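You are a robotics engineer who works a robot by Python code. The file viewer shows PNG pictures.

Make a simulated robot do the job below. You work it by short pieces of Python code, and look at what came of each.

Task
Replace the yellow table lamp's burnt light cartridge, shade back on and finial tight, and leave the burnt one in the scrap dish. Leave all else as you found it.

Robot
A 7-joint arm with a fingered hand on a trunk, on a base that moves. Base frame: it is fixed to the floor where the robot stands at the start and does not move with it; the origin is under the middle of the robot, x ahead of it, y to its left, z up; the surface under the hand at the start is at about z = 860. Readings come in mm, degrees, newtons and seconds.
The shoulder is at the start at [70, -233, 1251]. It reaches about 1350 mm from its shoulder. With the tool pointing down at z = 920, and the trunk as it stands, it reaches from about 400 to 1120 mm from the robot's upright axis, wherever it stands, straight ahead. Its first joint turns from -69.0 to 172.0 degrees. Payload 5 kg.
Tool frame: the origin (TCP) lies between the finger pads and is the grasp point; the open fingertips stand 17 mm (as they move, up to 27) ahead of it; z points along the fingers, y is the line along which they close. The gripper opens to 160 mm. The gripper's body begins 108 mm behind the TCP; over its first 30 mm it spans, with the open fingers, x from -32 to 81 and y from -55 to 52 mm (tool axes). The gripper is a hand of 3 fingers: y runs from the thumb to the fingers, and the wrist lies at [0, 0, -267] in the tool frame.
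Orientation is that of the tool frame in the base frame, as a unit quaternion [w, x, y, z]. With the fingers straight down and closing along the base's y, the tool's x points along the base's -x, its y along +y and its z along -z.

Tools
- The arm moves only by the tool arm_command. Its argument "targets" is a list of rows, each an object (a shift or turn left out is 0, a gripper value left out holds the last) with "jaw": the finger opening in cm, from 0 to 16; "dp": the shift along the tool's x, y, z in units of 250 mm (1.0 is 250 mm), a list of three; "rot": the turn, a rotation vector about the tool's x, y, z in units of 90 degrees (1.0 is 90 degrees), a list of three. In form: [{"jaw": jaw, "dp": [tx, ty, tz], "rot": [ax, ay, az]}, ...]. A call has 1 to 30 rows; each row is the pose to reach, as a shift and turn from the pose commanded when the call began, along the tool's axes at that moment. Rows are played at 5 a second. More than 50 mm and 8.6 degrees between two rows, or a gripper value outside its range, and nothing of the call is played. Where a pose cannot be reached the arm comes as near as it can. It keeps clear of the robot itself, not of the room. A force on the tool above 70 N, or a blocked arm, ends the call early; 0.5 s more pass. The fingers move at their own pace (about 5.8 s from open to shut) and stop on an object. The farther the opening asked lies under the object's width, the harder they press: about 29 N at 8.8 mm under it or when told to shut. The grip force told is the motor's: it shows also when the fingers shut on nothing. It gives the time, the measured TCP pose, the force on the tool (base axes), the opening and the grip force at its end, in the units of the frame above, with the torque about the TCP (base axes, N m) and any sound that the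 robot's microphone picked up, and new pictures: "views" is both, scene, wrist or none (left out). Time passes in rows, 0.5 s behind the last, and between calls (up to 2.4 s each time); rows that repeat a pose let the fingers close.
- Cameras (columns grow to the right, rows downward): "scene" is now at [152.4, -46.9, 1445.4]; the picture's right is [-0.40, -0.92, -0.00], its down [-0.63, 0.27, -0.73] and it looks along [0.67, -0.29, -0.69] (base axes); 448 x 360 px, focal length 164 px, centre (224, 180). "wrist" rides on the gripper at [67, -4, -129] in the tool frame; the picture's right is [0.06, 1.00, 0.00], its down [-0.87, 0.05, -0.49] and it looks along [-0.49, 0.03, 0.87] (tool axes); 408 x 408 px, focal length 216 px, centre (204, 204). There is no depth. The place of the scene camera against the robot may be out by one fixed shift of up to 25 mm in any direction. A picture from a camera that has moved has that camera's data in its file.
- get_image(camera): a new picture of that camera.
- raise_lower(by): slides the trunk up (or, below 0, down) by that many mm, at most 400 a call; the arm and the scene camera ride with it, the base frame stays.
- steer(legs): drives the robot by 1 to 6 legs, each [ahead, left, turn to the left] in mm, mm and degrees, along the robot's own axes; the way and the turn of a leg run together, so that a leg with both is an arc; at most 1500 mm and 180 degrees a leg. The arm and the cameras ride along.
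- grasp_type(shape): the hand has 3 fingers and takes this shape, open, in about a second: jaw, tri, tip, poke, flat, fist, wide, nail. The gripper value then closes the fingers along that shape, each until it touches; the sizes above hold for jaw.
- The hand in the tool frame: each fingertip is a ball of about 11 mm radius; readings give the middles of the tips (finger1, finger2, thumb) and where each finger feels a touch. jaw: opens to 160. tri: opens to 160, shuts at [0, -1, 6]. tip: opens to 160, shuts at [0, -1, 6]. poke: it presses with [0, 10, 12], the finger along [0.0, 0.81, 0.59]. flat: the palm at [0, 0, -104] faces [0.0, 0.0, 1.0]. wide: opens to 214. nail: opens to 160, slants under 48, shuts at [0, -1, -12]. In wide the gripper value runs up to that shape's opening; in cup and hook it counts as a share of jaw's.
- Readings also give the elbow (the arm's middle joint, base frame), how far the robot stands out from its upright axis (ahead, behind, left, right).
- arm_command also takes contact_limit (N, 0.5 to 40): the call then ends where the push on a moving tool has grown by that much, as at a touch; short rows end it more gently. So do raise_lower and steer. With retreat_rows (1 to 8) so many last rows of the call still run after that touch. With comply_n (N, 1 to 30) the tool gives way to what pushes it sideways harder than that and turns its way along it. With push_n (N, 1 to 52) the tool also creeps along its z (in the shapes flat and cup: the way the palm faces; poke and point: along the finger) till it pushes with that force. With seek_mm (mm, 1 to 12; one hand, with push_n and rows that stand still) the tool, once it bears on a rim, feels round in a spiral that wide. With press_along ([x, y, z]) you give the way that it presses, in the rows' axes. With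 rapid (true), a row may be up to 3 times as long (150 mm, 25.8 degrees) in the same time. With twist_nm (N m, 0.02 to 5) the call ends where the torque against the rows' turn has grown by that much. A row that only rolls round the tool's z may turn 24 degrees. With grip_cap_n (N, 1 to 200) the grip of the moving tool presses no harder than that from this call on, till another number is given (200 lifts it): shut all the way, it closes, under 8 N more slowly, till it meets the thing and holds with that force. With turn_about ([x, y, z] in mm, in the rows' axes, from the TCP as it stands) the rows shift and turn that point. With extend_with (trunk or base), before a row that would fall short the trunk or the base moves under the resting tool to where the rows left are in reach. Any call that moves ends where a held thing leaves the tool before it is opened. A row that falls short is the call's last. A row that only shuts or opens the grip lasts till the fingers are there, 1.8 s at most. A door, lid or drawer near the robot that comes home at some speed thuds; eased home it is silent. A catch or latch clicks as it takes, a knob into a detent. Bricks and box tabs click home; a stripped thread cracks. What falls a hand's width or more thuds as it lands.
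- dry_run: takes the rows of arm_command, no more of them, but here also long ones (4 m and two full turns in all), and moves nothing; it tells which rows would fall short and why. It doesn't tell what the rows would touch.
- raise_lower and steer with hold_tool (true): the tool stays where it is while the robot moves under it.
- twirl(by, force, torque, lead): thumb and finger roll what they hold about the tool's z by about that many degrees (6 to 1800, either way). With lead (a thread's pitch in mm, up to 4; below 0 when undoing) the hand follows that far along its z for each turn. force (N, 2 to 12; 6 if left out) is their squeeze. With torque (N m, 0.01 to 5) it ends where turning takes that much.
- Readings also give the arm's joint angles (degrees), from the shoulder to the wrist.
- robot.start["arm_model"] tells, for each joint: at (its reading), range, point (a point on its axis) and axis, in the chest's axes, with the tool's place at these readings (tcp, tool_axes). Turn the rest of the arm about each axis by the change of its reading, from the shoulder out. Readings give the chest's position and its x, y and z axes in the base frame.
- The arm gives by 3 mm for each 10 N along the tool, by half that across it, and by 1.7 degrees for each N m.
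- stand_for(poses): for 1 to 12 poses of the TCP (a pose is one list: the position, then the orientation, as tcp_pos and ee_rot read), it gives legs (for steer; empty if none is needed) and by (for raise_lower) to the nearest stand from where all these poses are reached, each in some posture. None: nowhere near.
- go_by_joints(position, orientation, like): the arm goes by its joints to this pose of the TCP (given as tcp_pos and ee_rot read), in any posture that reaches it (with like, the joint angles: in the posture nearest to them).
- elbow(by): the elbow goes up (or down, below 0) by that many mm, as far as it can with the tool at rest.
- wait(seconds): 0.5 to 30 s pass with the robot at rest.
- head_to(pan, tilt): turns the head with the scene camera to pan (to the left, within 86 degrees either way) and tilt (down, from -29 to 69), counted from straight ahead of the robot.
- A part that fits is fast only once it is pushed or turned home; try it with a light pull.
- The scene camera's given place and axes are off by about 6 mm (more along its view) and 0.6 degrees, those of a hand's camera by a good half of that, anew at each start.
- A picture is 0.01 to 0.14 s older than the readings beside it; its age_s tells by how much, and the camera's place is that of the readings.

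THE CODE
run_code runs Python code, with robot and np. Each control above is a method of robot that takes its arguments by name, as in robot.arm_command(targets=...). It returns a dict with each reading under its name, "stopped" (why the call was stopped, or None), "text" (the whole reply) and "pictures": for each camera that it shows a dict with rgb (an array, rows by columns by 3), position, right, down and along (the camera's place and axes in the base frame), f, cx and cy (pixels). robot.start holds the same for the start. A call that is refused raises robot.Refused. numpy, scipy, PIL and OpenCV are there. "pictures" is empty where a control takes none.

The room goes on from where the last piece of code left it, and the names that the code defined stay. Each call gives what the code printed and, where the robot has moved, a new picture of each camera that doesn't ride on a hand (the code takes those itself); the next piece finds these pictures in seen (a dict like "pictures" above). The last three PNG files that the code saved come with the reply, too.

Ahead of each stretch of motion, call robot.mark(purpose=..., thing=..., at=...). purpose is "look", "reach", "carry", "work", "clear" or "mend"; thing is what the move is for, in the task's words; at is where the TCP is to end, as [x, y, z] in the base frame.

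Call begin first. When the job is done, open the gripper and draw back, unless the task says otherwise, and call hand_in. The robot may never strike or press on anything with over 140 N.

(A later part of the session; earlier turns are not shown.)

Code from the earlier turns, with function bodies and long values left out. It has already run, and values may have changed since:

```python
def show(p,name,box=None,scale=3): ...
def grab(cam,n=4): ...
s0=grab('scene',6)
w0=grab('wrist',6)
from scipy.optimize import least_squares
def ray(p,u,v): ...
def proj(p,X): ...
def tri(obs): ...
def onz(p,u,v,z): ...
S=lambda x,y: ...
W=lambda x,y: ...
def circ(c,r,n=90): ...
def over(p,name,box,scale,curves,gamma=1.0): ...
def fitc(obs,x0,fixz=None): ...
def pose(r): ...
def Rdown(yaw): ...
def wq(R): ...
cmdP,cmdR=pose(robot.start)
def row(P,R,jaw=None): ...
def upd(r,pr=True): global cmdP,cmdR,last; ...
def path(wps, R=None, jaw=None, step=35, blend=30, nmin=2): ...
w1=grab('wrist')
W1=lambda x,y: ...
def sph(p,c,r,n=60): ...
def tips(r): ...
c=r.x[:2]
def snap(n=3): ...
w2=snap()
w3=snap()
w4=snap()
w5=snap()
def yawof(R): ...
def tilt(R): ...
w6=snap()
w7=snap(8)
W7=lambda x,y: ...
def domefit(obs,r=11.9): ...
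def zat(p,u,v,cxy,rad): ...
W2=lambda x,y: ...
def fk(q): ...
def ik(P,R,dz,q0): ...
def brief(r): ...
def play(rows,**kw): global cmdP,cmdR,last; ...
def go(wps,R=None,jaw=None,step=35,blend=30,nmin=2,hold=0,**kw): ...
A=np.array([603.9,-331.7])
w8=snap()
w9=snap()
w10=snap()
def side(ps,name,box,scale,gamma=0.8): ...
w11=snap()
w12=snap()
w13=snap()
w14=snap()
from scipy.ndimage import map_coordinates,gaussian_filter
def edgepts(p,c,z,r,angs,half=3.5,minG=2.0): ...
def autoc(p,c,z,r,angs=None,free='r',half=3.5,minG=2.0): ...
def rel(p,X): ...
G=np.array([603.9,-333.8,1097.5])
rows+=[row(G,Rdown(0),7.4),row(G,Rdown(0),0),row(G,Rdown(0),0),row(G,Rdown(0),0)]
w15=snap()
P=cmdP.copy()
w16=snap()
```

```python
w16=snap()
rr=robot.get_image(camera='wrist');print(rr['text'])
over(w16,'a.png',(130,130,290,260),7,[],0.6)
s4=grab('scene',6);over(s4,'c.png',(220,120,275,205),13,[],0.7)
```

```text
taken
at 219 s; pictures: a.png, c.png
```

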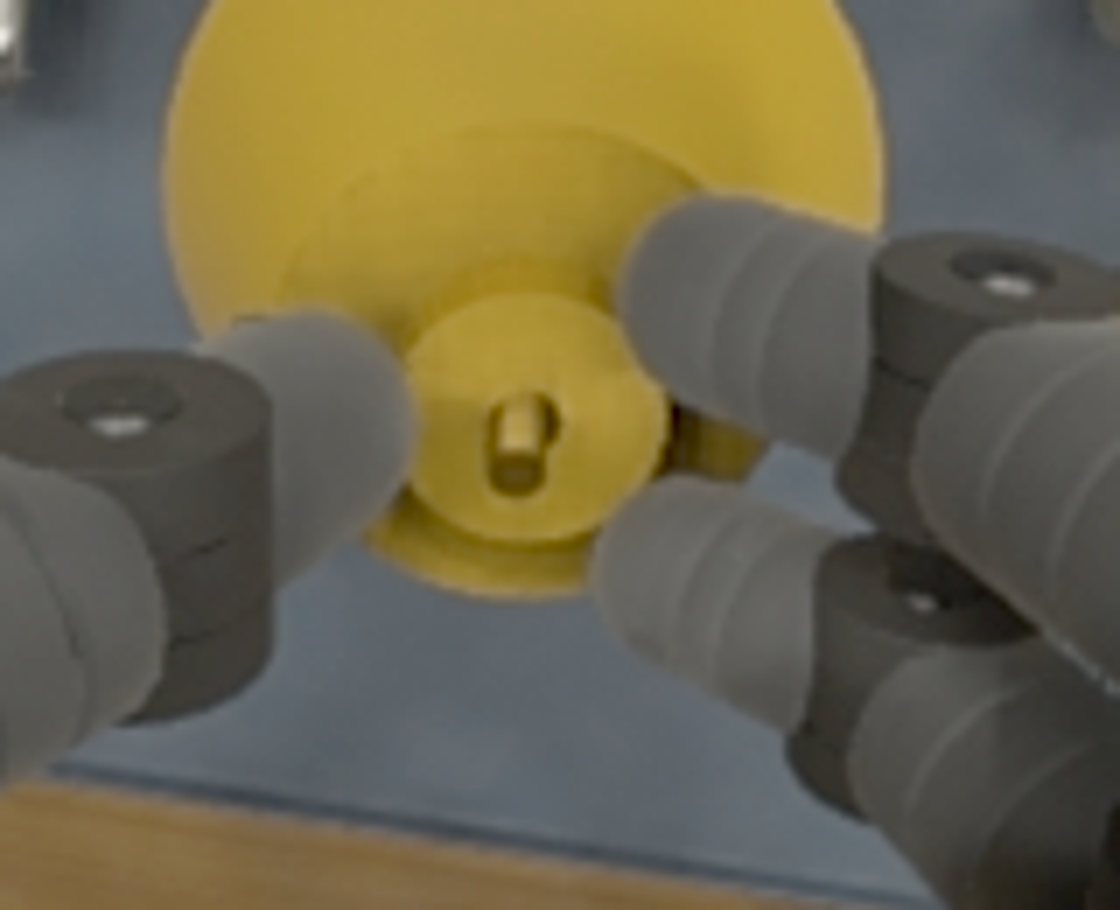

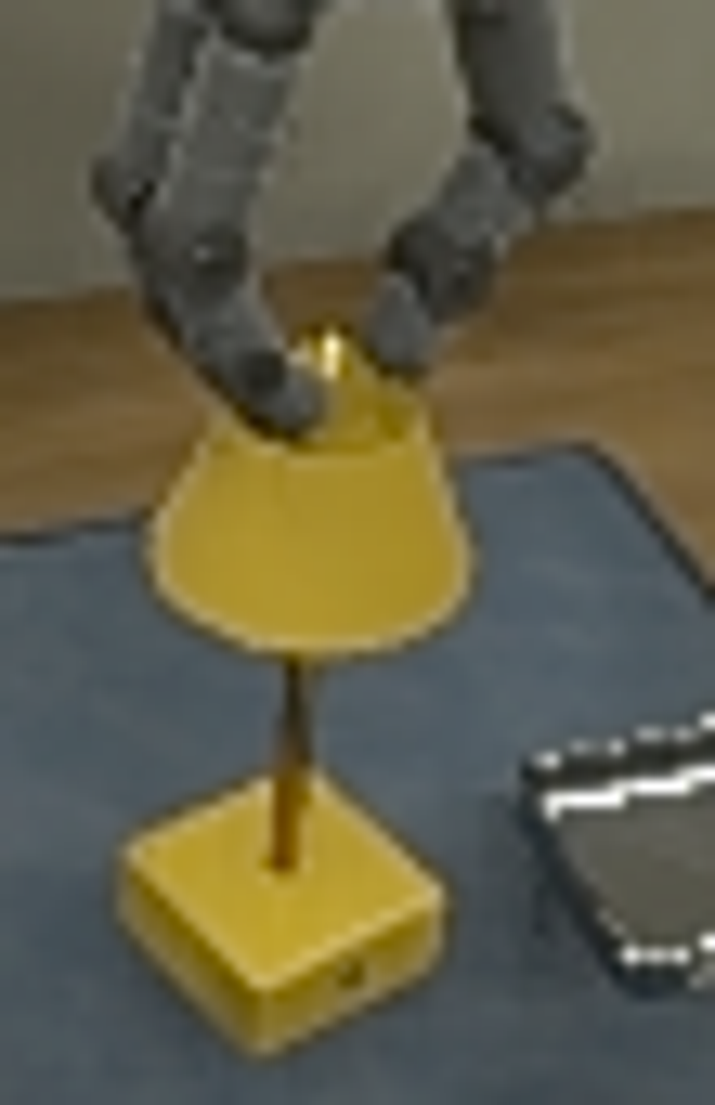

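```python
robot.mark(purpose='mend',thing='shade',at=[604,-332,1119])
P=cmdP+[0,-0.8,0]
play([row(P,cmdR,2.6),row(P,cmdR,2.6)]+[row(P-[0,0,d],cmdR,2.6) for d in (1.5,3,4,5,6,7,8,9)],contact_limit=3)
z0={'dp':[0,0,0],'rot':[0,0,0]}
play([dict(z0,jaw=0)]*4,push_n=3,grip_cap_n=12)
w17=snap()
over(w17,'a.png',(130,130,290,260),7,[],0.6)
print(rel(w17,autoc(w17,A,1114.8,14,half=4)[0]))
```

```text
t 220.7 P [ 605.7 -332.5 1120.9] yaw 0.1 tilt [-0.11  0.11] gap 25.4 grip 0.1 F [-0.6, 0.0, 3.5] meanF None T [0.03, -0.01, -0.02] 
 tips [[15.7, 24.3, 7.3], [-15.2, 23.0, 7.4], [0.3, -25.0, 5.4]] touch [[11.3, 22.6, 18.9], [-13.0, 22.4, 19.3], [0.2, -25.2, 17.0]] q [144.0, 50.4, -130.0, 123.9, -76.6, 28.9, 65.1] stopped stopped in row 6: the force on the tool changed by as much as was asked; the commanded pose now lies on the row's line, as far along as the tool got
  >> stopped in row 6: the force on the tool changed by as much as was asked; the commanded pose now lies on the row's line, as far along as the tool got
t 222.4 P [ 605.8 -332.5 1120.7] yaw -0.0 tilt [-0.11  0.  ] gap 17.0 grip 12.2 F [0.2, -1.4, 5.1] meanF [0.54, -1.13, 2.3] T [0.0, -0.03, -0.06] 
 tips [[14.9, 17.7, 6.8], [-15.1, 15.7, 5.7], [0.1, -21.6, 5.4]] touch [[10.8, 12.7, 11.5], [-11.1, 12.3, 9.2], [-6.7, -24.2, 17.7]] q [143.9, 50.3, -129.9, 124.0, -76.7, 28.8, 65.2] stopped None
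[1.24 2.57 5.9 ]
at 222 s; pictures: scene, a.png
```

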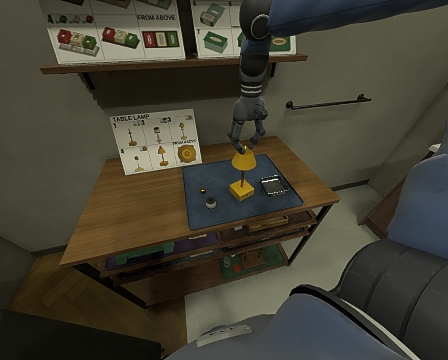

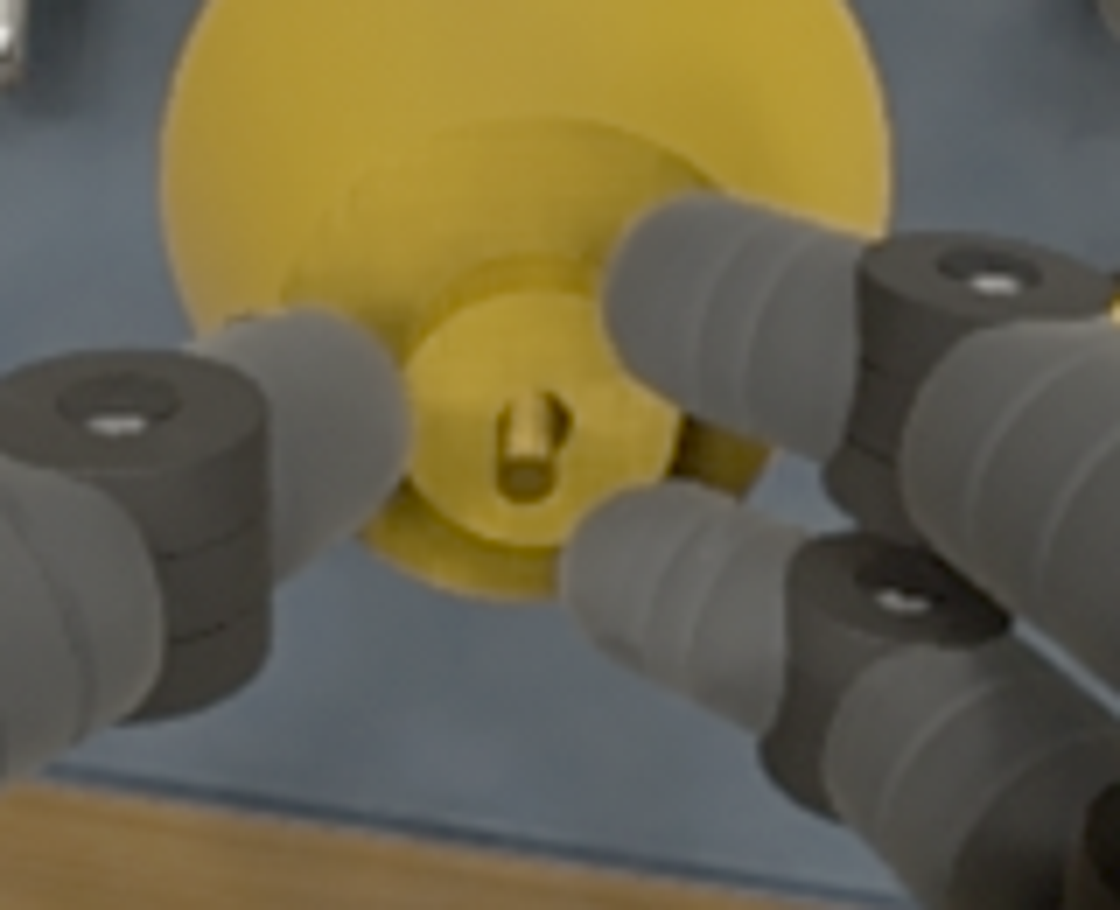

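```python
P=cmdP.copy()
play([row(P+[0,0,d],cmdR) for d in (2,5,8,10,10)])
w18=snap()
side([w17,w18],'a.png',(145,110,265,235),6)
```

```text
t 223.6 P [ 605.1 -332.  1128.4] yaw 0.1 tilt [-0.11 -0.  ] gap 15.7 grip 12.0 F [-1.5, -1.0, -0.9] meanF None T [-0.07, 0.01, 0.02] 
 tips [[14.6, 17.5, 6.0], [-15.1, 15.7, 5.7], [-0.4, -20.1, 5.3]] touch [[9.2, 11.0, 7.0], [-8.7, 11.1, 8.0], [0.0, -11.9, 7.8]] q [144.4, 50.2, -129.6, 123.6, -77.3, 29.6, 64.8] stopped None
at 224 s; pictures: scene, a.png
```

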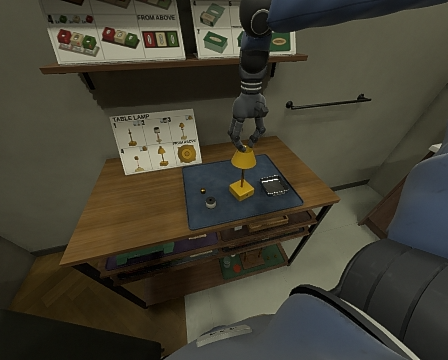

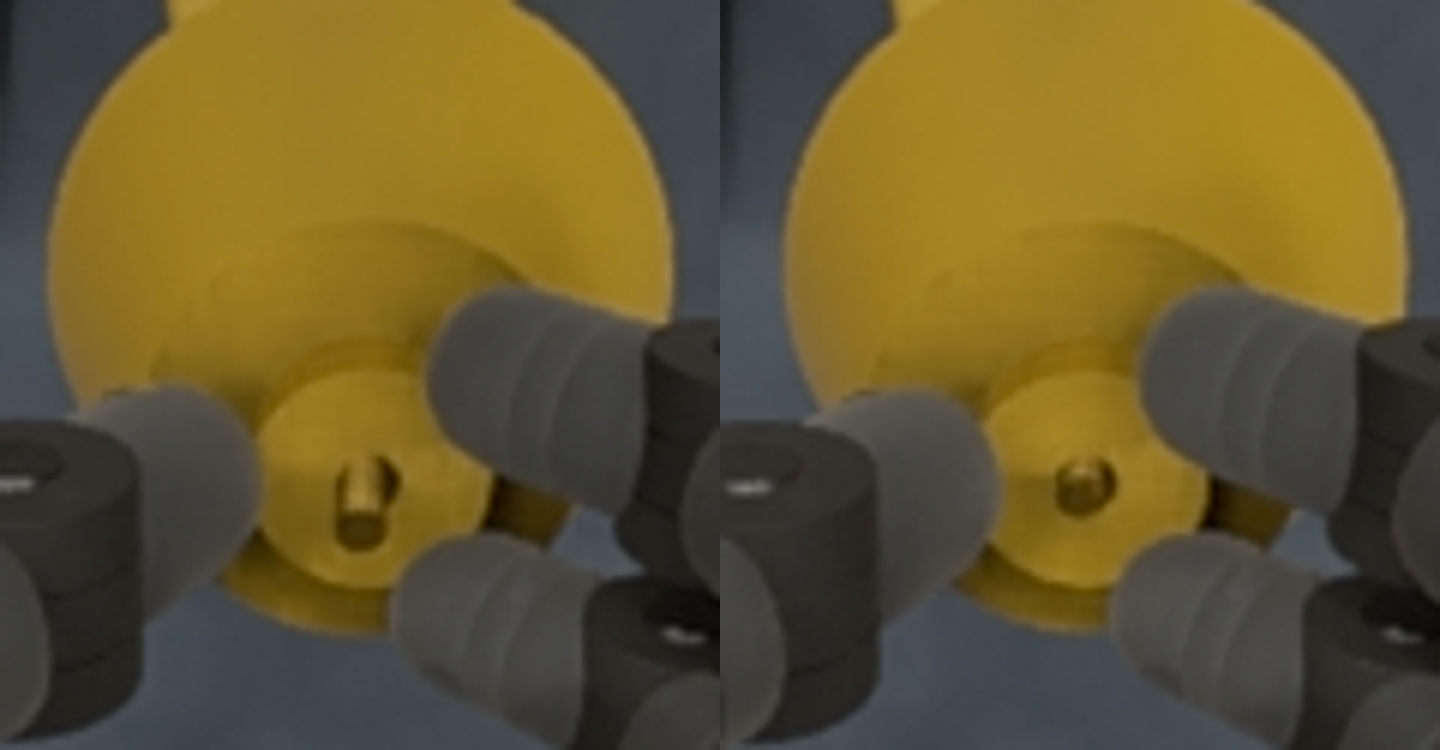

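```python
def inhand(p,dz=6.0):
    P,R=pose(p['r'])
    a=autoc(p,P[:2]+[-1,2],P[2]-dz,14,np.r_[np.arange(150,235,4),np.arange(-65,15,4),np.arange(80,100,4)],half=3)
    b=autoc(p,P[:2]+[-1,1],P[2]-dz-65.3,49.7,np.arange(100,281,4),free='z',half=4)
    return a[0]-np.r_[P,0],a[2],b[0]-np.r_[P,0],b[2]
print(inhand(w17));print(inhand(w18))
r_=robot.wait(seconds=2);last=r_;cmdP=pose(r_)[0];brief(r_)
w19=snap();print(inhand(w19))
```

```text
(array([-1.2 ,  2.59, -6.  , 13.98]), 0.069, array([ -0.86,   1.79, -71.24,  49.7 ]), 0.083)
(array([-0.54,  0.9 , -6.  , 13.86]), 0.089, array([ -1.41,   2.39, -71.84,  49.7 ]), 0.111)
t 225.6 P [ 605.2 -332.  1128.3] yaw 0.1 tilt [-0.11 -0.  ] gap 15.7 grip 12.1 F [0.9, 0.0, -0.5] meanF [-0.27, -1.06, -0.89] T [-0.01, 0.02, 0.0] 
 tips [[14.6, 17.5, 6.0], [-15.1, 15.7, 5.7], [-0.4, -20.1, 5.3]] touch [[9.6, 12.1, 8.5], [-9.3, 10.9, 8.4], [-0.2, -10.7, 8.2]] q [144.4, 50.2, -129.6, 123.6, -77.3, 29.6, 64.8] stopped None
(array([-0.58,  0.93, -6.  , 13.87]), 0.071, array([ -1.52,   2.37, -71.51,  49.7 ]), 0.104)
at 226 s; pictures: scene
```

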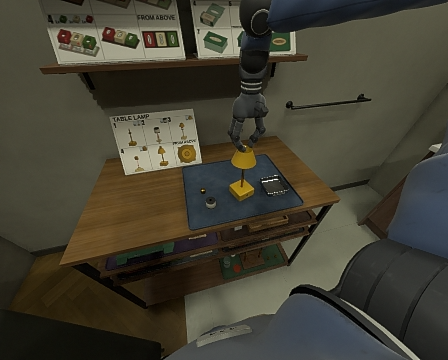

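```python
s5=grab('scene',4)
over(s5,'a.png',(20,0,340,180),4,[],0.6)
a=onz(s0,100+885/5,90+230/5,863);b=onz(s0,100+35/5,90+348/5,863);print(a,b)
t=(a-b)/np.linalg.norm(a-b);n=np.array([-t[1],t[0],0]);print(n)
for off in (50,0,-100,-150,-200,-250):
    o,d=ray(s0,307,58);X=o+d*((a@n+off)-o@n)/(d@n)
    o,d=ray(s0,263,96);Y=o+d*((a@n+off)-o@n)/(d@n);print(off,X,Y)
print(onz(w11,363/2.5,838/2.5,863),onz(w11,590/2.5,852/2.5,866))
```

```text
[ 986.98 -823.51  863.  ] [1157.45  275.11  863.  ]
[ 0.99 -0.15  0.  ]
50 [1020.17 -935.71 1306.79] [1056.6  -700.89 1125.31]
0 [ 976.51 -890.99 1313.76] [1011.11 -667.99 1141.41]
-100 [ 889.19 -801.55 1327.71] [ 920.13 -602.18 1173.62]
-150 [ 845.53 -756.84 1334.69] [ 874.63 -569.28 1189.73]
-200 [ 801.87 -712.12 1341.66] [ 829.14 -536.37 1205.83]
-250 [ 758.21 -667.4  1348.63] [ 783.65 -503.47 1221.94]
[ 912.44 -229.17  863.  ] [ 912.38 -107.31  866.  ]
at 226 s; pictures: a.png
```

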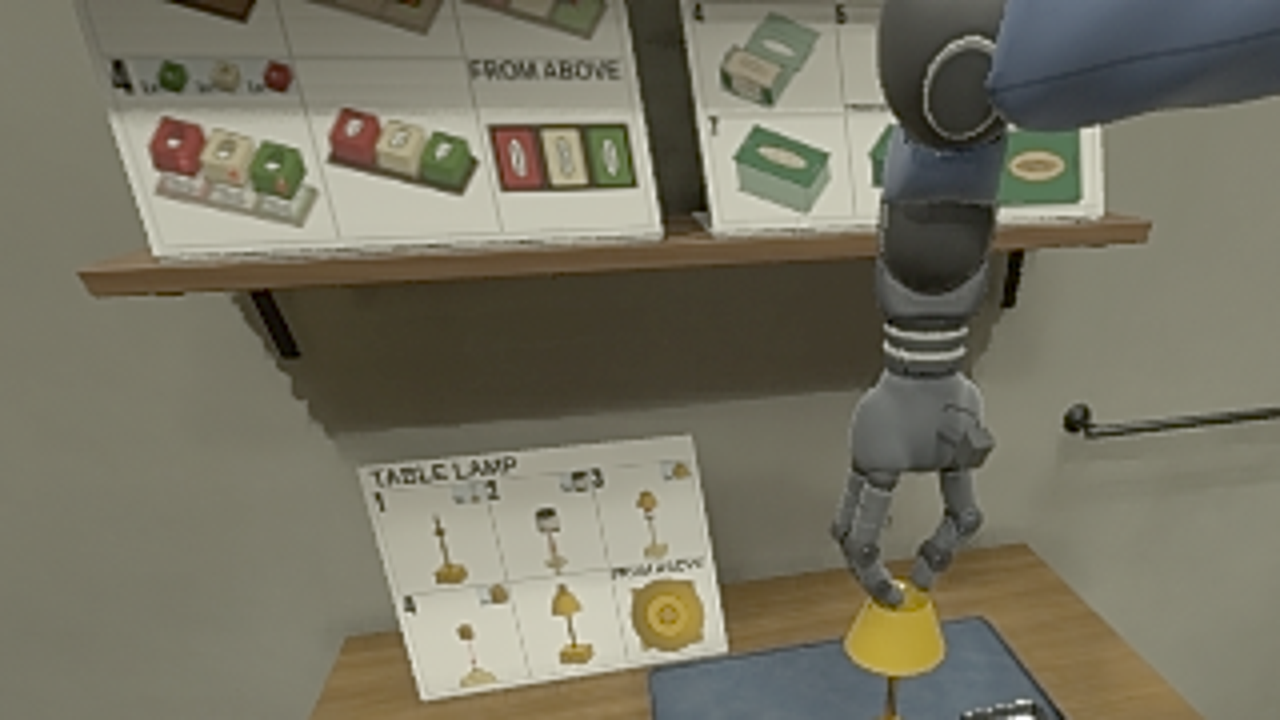

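```python
o,d=ray(s5,190,53.75);X=o+d*((a@n+20)-o@n)/(d@n);print('shelf back',X,'front',onz(s5,192.5,60,X[2]),onz(s5,307,55.5,X[2]))
robot.mark(purpose='carry',thing='shade',at=[760,-255,938])
P=cmdP.copy()
go([(P[0]-0.3,P[1]-1.2,P[2]+6),(P[0]-0.3,P[1]-1.4,1215)],Rdown(0),step=12)
w20=snap();print(inhand(w20))
over(w20,'a.png',(100,30,310,260),5,[],0.7)
s6=grab('scene',6);over(s6,'c.png',(215,105,280,205),11,[],0.7)
```

```text
shelf back [1090.76 -285.09 1345.9 ] front [ 905.84 -245.49 1345.9 ] [ 818.12 -727.62 1345.9 ]
t 226.7 P [ 603.8 -334.1 1155.1] yaw -0.0 tilt [0. 0.] gap 3.3 grip 0.0 F [-0.6, 0.8, -0.4] meanF None T [-0.01, 0.03, -0.01] 
 tips [[14.6, 10.2, 6.4], [-15.2, 10.9, 6.0], [-0.2, -12.7, 4.2]] touch None q [146.0, 50.0, -128.6, 122.6, -79.2, 31.7, 63.6] stopped stopped in row 4: the held thing left the tool; the commanded pose is now the measured one
  >> stopped in row 4: the held thing left the tool; the commanded pose is now the measured one
(array([-2.31,  2.01, -6.  , 13.17]), 0.497, array([ -3.33,  -1.73, -76.5 ,  49.7 ]), 0.363)
at 227 s; pictures: scene, a.png, c.png
```

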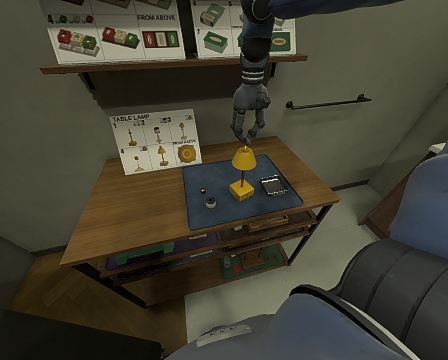

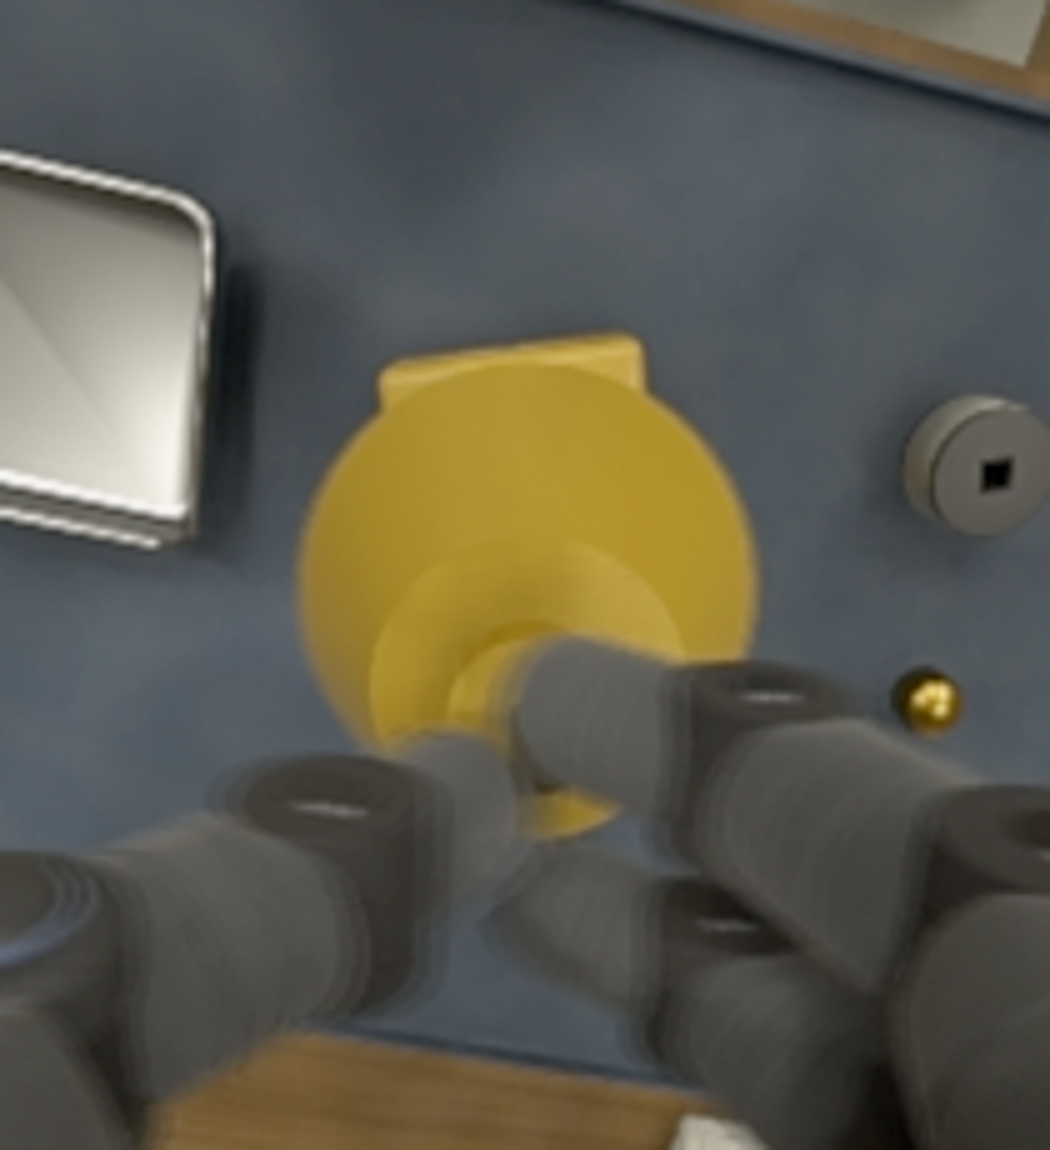

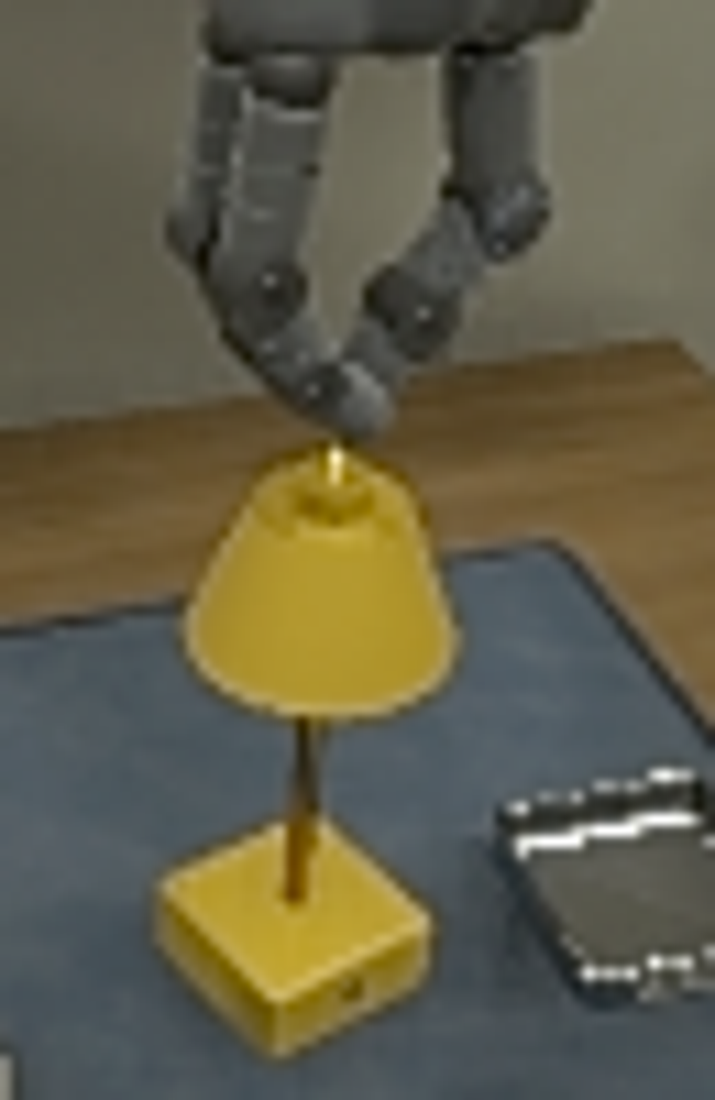

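```python
robot.mark(purpose='mend',thing='shade',at=[604,-332,1115])
def other(r):
    global last,cmdP
    last=r;cmdP=pose(r)[0];brief(r);return r
other(robot.grasp_type(shape='nail'))
P=cmdP.copy()
n_=max(4,int(abs(last['finger_gap']-32)/27*5)+1)
go([(604,-332.5,1142)],Rdown(0),jaw=3.2,nmin=min(n_,28))
w21=snap()
over(w21,'a.png',(110,90,300,260),6,[sph(w21,t,11,30) for t in tips(last)],0.7)
s6=grab('scene',6);over(s6,'c.png',(215,105,280,205),11,[],0.7)
print(autoc(w21,A,1114.8,14),autoc(w21,A,1104,28),autoc(w21,A,1049.5,49.7,np.arange(100,261,4)))
```

```text
t 228.4 P [ 603.8 -333.6 1153.5] yaw 0.1 tilt [-0.11 -0.  ] gap 159.0 grip 0.0 F [-0.3, 0.7, 0.9] meanF None T [0.01, 0.0, 0.01] 
 tips [[15.0, 87.3, 7.1], [-15.2, 85.7, 7.9], [-0.4, -87.0, 7.0]] touch None q [145.9, 50.0, -128.6, 122.6, -79.2, 31.8, 63.6] stopped None
t 235.7 P [ 604.1 -332.4 1143.4] yaw 0.1 tilt [-0.11 -0.  ] gap 33.0 grip 0.1 F [0.6, -0.3, 0.3] meanF None T [0.03, 0.0, -0.01] 
 tips [[14.7, 25.8, -11.8], [-14.2, 27.2, -12.4], [0.3, -27.7, -12.9]] touch None q [144.9, 50.3, -128.5, 123.1, -78.7, 30.7, 64.1] stopped None
(array([ 603.35, -331.81, 1114.8 ,   13.7 ]), 72, 0.058) (array([ 603.57, -331.9 , 1104.  ,   27.46]), 65, 0.088) (array([ 603.75, -331.83, 1049.5 ,   49.4 ]), 41, 0.078)
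at 236 s; pictures: scene, a.png, c.png
```

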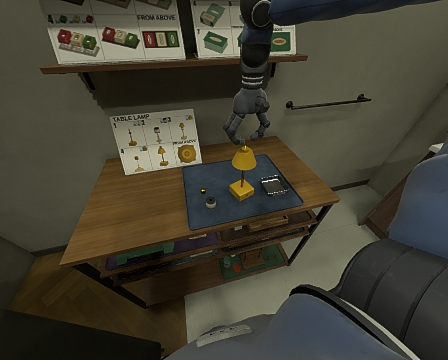

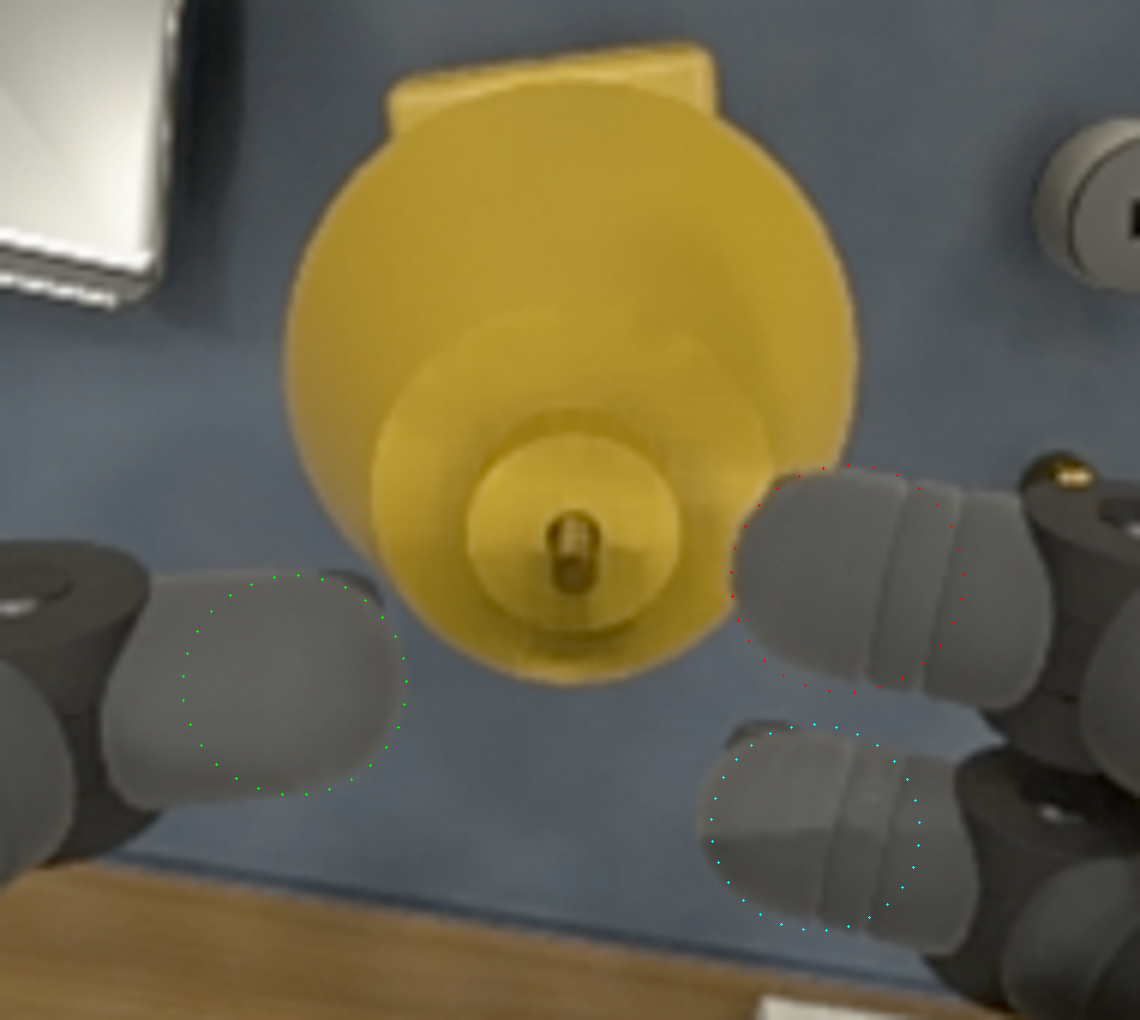

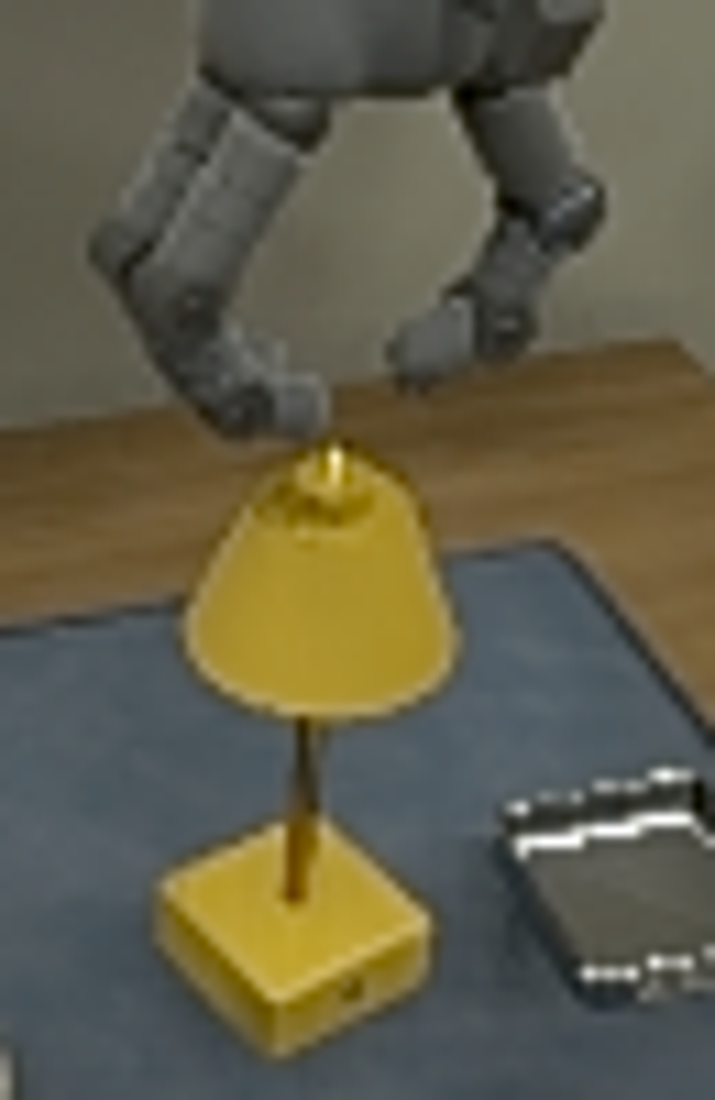

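```python
P,R=pose(w21['r'])
for a_ in [(378,592),(345,572),(760,492),(732,735)]:
    print([rel(w21,onz(w21,110+a_[0]/6,90+a_[1]/6,P[2]-z)) for z in (-3,0)])
G=np.array([603.9,-332.6])
rows=path([(G[0],G[1],1111)],Rdown(0),jaw=2.9,step=12)
play(rows)
P=cmdP.copy()
play([row(P-[0,0,d],cmdR) for d in (2,3.5,5,6,7,8,9,10,11,12,13)],contact_limit=3)
w22=snap()
over(w22,'a.png',(110,110,300,280),6,[],0.7)
print(rel(w22,autoc(w22,A,1114,14)[0]))
```

```text
[array([  6.44, -20.67,  -2.99]), array([  5.  , -21.05,   0.01])]
[array([  8.53, -24.08,  -2.98]), array([  7.15, -24.55,   0.01])]
[array([19.92, 17.96, -2.96]), array([18.81, 18.51,  0.04])]
[array([-8.84, 18.7 , -3.02]), array([-10.64,  19.27,  -0.02])]
t 237.1 P [ 603.2 -333.2 1111.3] yaw 0.1 tilt [-0.11 -0.  ] gap 28.7 grip 0.2 F [-0.3, -0.1, -0.3] meanF None T [0.0, 0.0, 0.02] 
 tips [[14.9, 24.4, -12.0], [-14.7, 24.8, -11.9], [-0.1, -26.2, -13.1]] touch None q [142.7, 50.9, -129.5, 124.4, -76.7, 27.7, 65.4] stopped None
t 239.5 P [ 604.2 -332.7 1101.7] yaw 0.1 tilt [-0.11 -0.  ] gap 29.0 grip 0.1 F [0.5, -0.2, 1.9] meanF None T [0.02, -0.01, 0.01] 
 tips [[14.9, 24.4, -12.0], [-14.7, 24.8, -11.9], [0.1, -27.7, -12.3]] touch [[12.5, 17.8, -1.7], [-16.4, 18.3, -1.4], [-0.3, -24.7, -2.4]] q [141.8, 51.0, -129.5, 124.6, -76.3, 26.8, 65.8] stopped stopped in row 9: the force on the tool changed by as much as was asked; the commanded pose now lies on the row's line, as far along as the tool got
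  >> stopped in row 9: the force on the tool changed by as much as was asked; the commanded pose now lies on the row's line, as far along as the tool got
[ -0.29   1.32 -12.3 ]
at 239 s; pictures: scene, a.png
```

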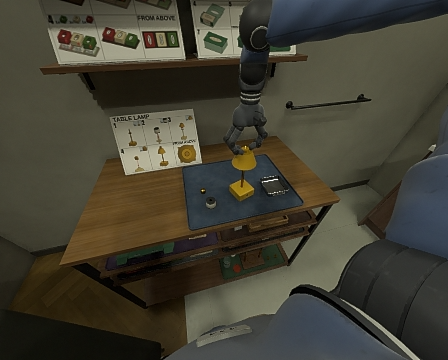

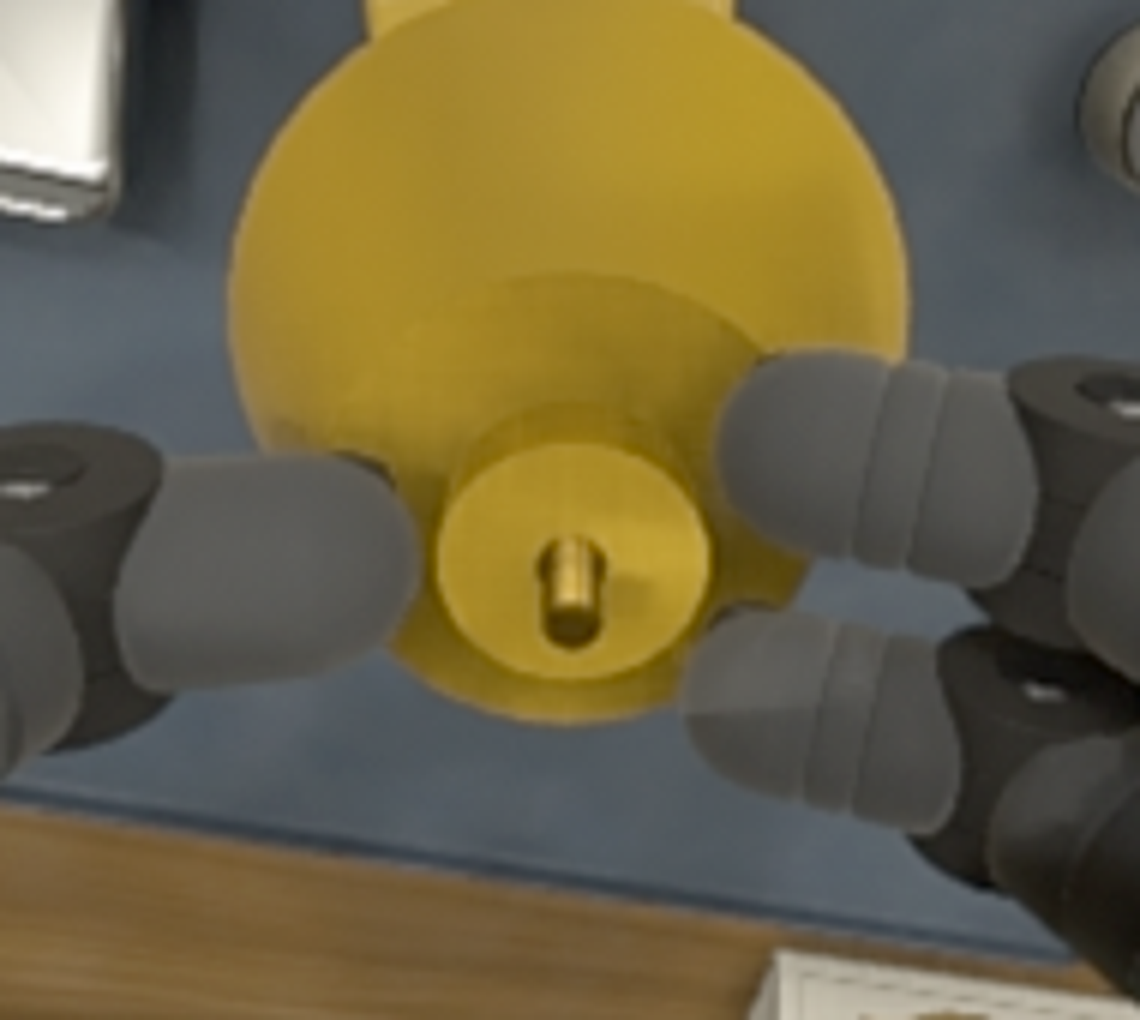

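```python
play([dict(z0,jaw=0)]*5,push_n=4,grip_cap_n=12)
w23=snap()
robot.mark(purpose='carry',thing='shade',at=[760,-255,920])
P=cmdP.copy()
play([row(P+[0,0,d],cmdR) for d in (1.5,3.5,6,8,8,8)])
w24=snap()
side([w23,w24],'a.png',(145,110,265,245),6)
print(inhand(w23,-12.3));print(inhand(w24,-12.3))
```

```text
t 241.8 P [ 603.9 -332.6 1101.6] yaw -0.0 tilt [-0.11  0.  ] gap 16.1 grip 11.8 F [0.0, -1.1, 3.8] meanF [-0.14, -0.6, 3.79] T [0.01, 0.02, 0.0] 
 tips [[14.2, 16.6, -12.4], [-14.8, 16.8, -11.6], [-0.5, -21.6, -14.4]] touch [[9.0, 10.3, -4.5], [-8.8, 10.0, -5.4], [0.2, -13.7, -10.2]] q [141.8, 51.1, -129.4, 124.7, -76.2, 26.8, 65.8] stopped None
t 243.1 P [ 603.8 -332.6 1107.8] yaw -0.0 tilt [-0.11  0.  ] gap 15.1 grip 11.7 F [-0.3, -0.2, -1.7] meanF [-0.27, 0.35, -0.32] T [0.0, -0.01, 0.0] 
 tips [[14.9, 18.4, -11.8], [-14.8, 16.8, -11.6], [-0.5, -21.6, -14.4]] touch [[8.8, 11.3, -5.1], [-8.6, 10.4, -4.4], [-0.6, -13.4, -11.3]] q [142.2, 51.1, -129.2, 124.5, -76.8, 27.3, 65.5] stopped None
(array([ 0.75,  0.9 , 12.3 , 14.08]), 0.067, array([  0.43,  -0.56, -52.25,  49.7 ]), 0.086)
(array([-1.04,  0.31, 12.3 , 13.83]), 0.076, array([ -0.65,  -1.76, -53.64,  49.7 ]), 0.078)
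at 243 s; pictures: scene, a.png
```

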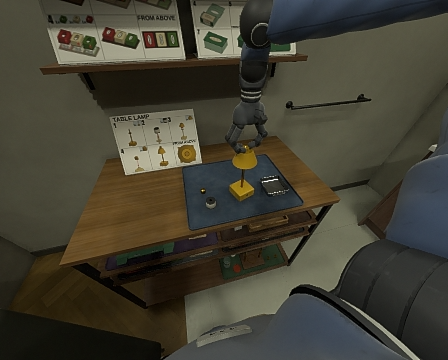

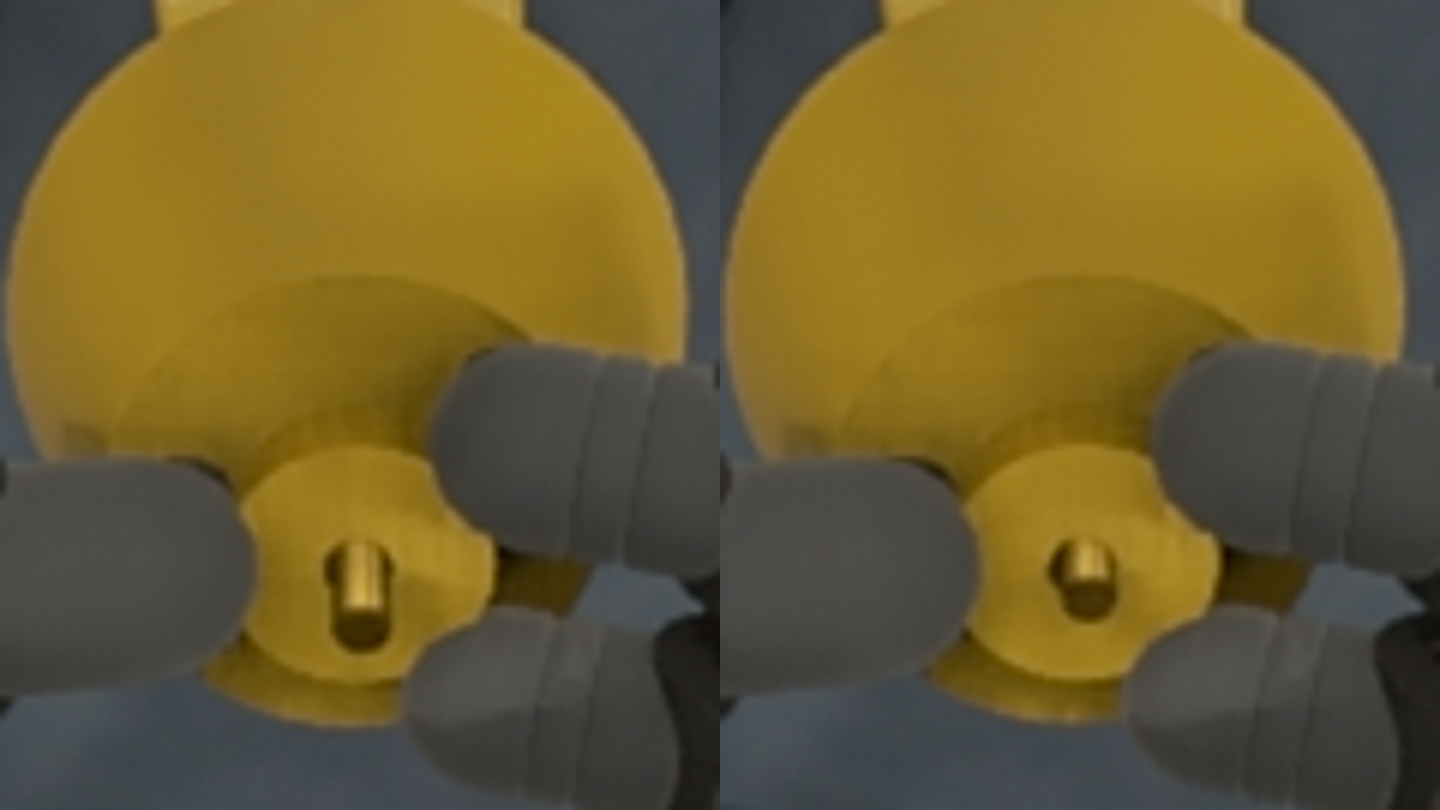

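```python
P=cmdP.copy()
play([row(P+[0,0.8*min(1,d/3),d],cmdR) for d in (1.5,3.5,6,9,12,15,17,18)])
w25=snap();print(inhand(w25,-12.3))
side([w24,w25],'a.png',(145,110,265,245),6)
```

```text
t 245.2 P [ 603.1 -330.4 1125.4] yaw 0.1 tilt [-0.11 -0.  ] gap 15.1 grip 11.6 F [0.8, -0.2, -0.3] meanF None T [-0.05, -0.01, -0.02] 
 tips [[15.4, 16.8, -12.3], [-14.8, 16.8, -11.6], [-0.5, -21.6, -14.4]] touch [[9.2, 11.4, -4.9], [-9.1, 9.9, -5.3], [0.6, -12.6, -11.3]] q [143.2, 50.7, -128.3, 123.9, -78.0, 29.0, 65.1] stopped None
(array([ 1.96, -0.5 , 12.3 , 14.01]), 0.062, array([  1.84,  -2.83, -52.51,  49.7 ]), 0.066)
at 245 s; pictures: scene, a.png
```

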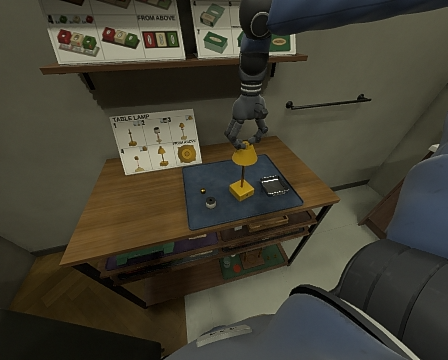

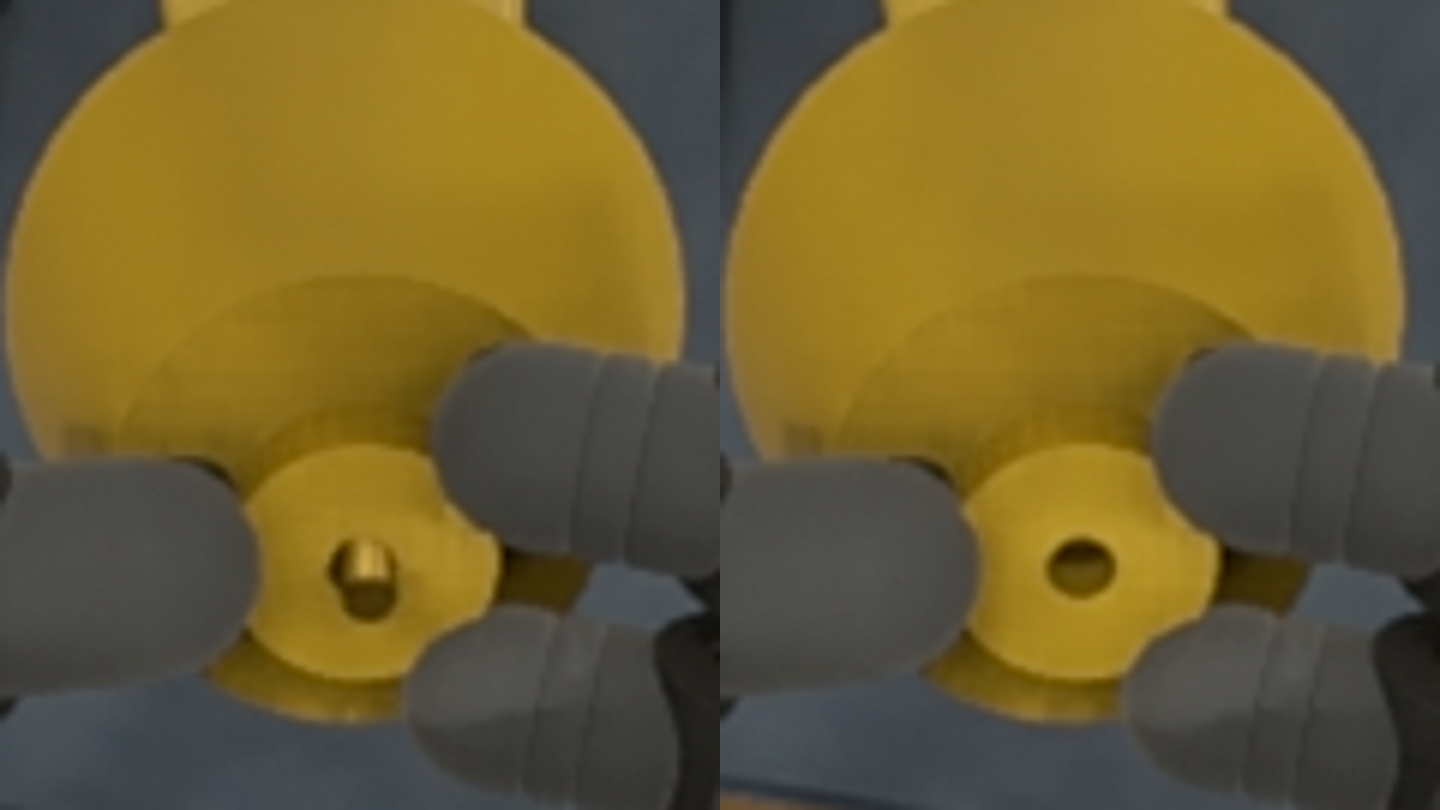

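```python
allw=[w0,w1,w2,w3,w4,w5,w6,w7,w8,w9,w10,w11,w12,w13,w14,w15,w16,w17,w18,w21,w22,w23,w24,w25]
cp=np.array([rel(p,p['position']) for p in allw]);print(cp.mean(0),cp.std(0))
CP=cp.mean(0)
CA={k:np.mean([pose(p['r'])[1].inv().apply(p[k]) for p in allw],0) for k in('right','down','along')};print({k:list(np.round(v,4)) for k,v in CA.items()})
def fix(p,P=None,R=None):
    P0,R0=pose(p['r']);P=P0 if P is None else np.array(P,float);R=R0 if R is None else R
    q=dict(p);q['position']=P+R.apply(CP)
    for k in CA:q[k]=R.apply(CA[k])
    return q
def snap(n=3):
    p=grab('wrist',n);p['r']=last;p['rawpos']=p['position'];return fix(p)
def inhand(p,h=12.3):
    q=fix(p,[0,0,0],Rdown(0))
    a=autoc(q,[0,.5],h,14,np.r_[np.arange(150,235,4),np.arange(-65,15,4),np.arange(80,100,4)],half=3)
    b=autoc(q,[0,-1],h-65,49.7,np.arange(100,281,4),free='z',half=4)
    return a[0],a[2],b[0],b[2]
for p in (w22,w23,w24,w25): print(inhand(p))
P=cmdP.copy()
go([P+[0,0.5,70]],Rdown(0),step=7)
w26=snap();print(inhand(w26))
s6=grab('scene',6);over(s6,'c.png',(215,105,280,205),11,[],0.7)
```

```text
[  66.22   -4.57 -129.26] [0.89 0.87 0.78]
{'right': [np.float64(0.0622), np.float64(0.9981), np.float64(0.0001)], 'down': [np.float64(-0.8697), np.float64(0.0542), np.float64(-0.4906)], 'along': [np.float64(-0.4897), np.float64(0.0304), np.float64(0.8714)]}
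(array([-0.15,  0.4 , 12.3 , 14.04]), 0.061, array([ -0.17,   0.14, -52.89,  49.7 ]), 0.077)
(array([ 0.24,  0.02, 12.3 , 14.07]), 0.067, array([  0.17,  -1.42, -52.46,  49.7 ]), 0.077)
(array([ 0.01,  0.44, 12.3 , 14.  ]), 0.064, array([ -0.07,  -1.72, -52.51,  49.7 ]), 0.082)
(array([-0.01,  0.37, 12.3 , 13.98]), 0.086, array([ -0.05,  -1.8 , -52.77,  49.7 ]), 0.076)
t 248.1 P [ 605.4 -331.5 1194.9] yaw -0.0 tilt [-0.11  0.  ] gap 15.7 grip 12.3 F [-0.4, 0.3, -0.1] meanF None T [0.02, 0.0, 0.02] 
 tips [[15.4, 16.8, -12.3], [-14.8, 16.8, -11.6], [-0.5, -21.6, -14.4]] touch [[9.3, 9.8, -4.3], [-9.4, 10.1, -5.6], [0.2, -14.7, -10.8]] q [150.7, 47.6, -131.0, 120.6, -79.1, 36.1, 61.9] stopped None
(array([ 0.1 , -0.02, 12.3 , 14.  ]), 0.065, array([ -0.27,  -1.58, -52.69,  49.7 ]), 0.076)
at 248 s; pictures: scene, c.png
```

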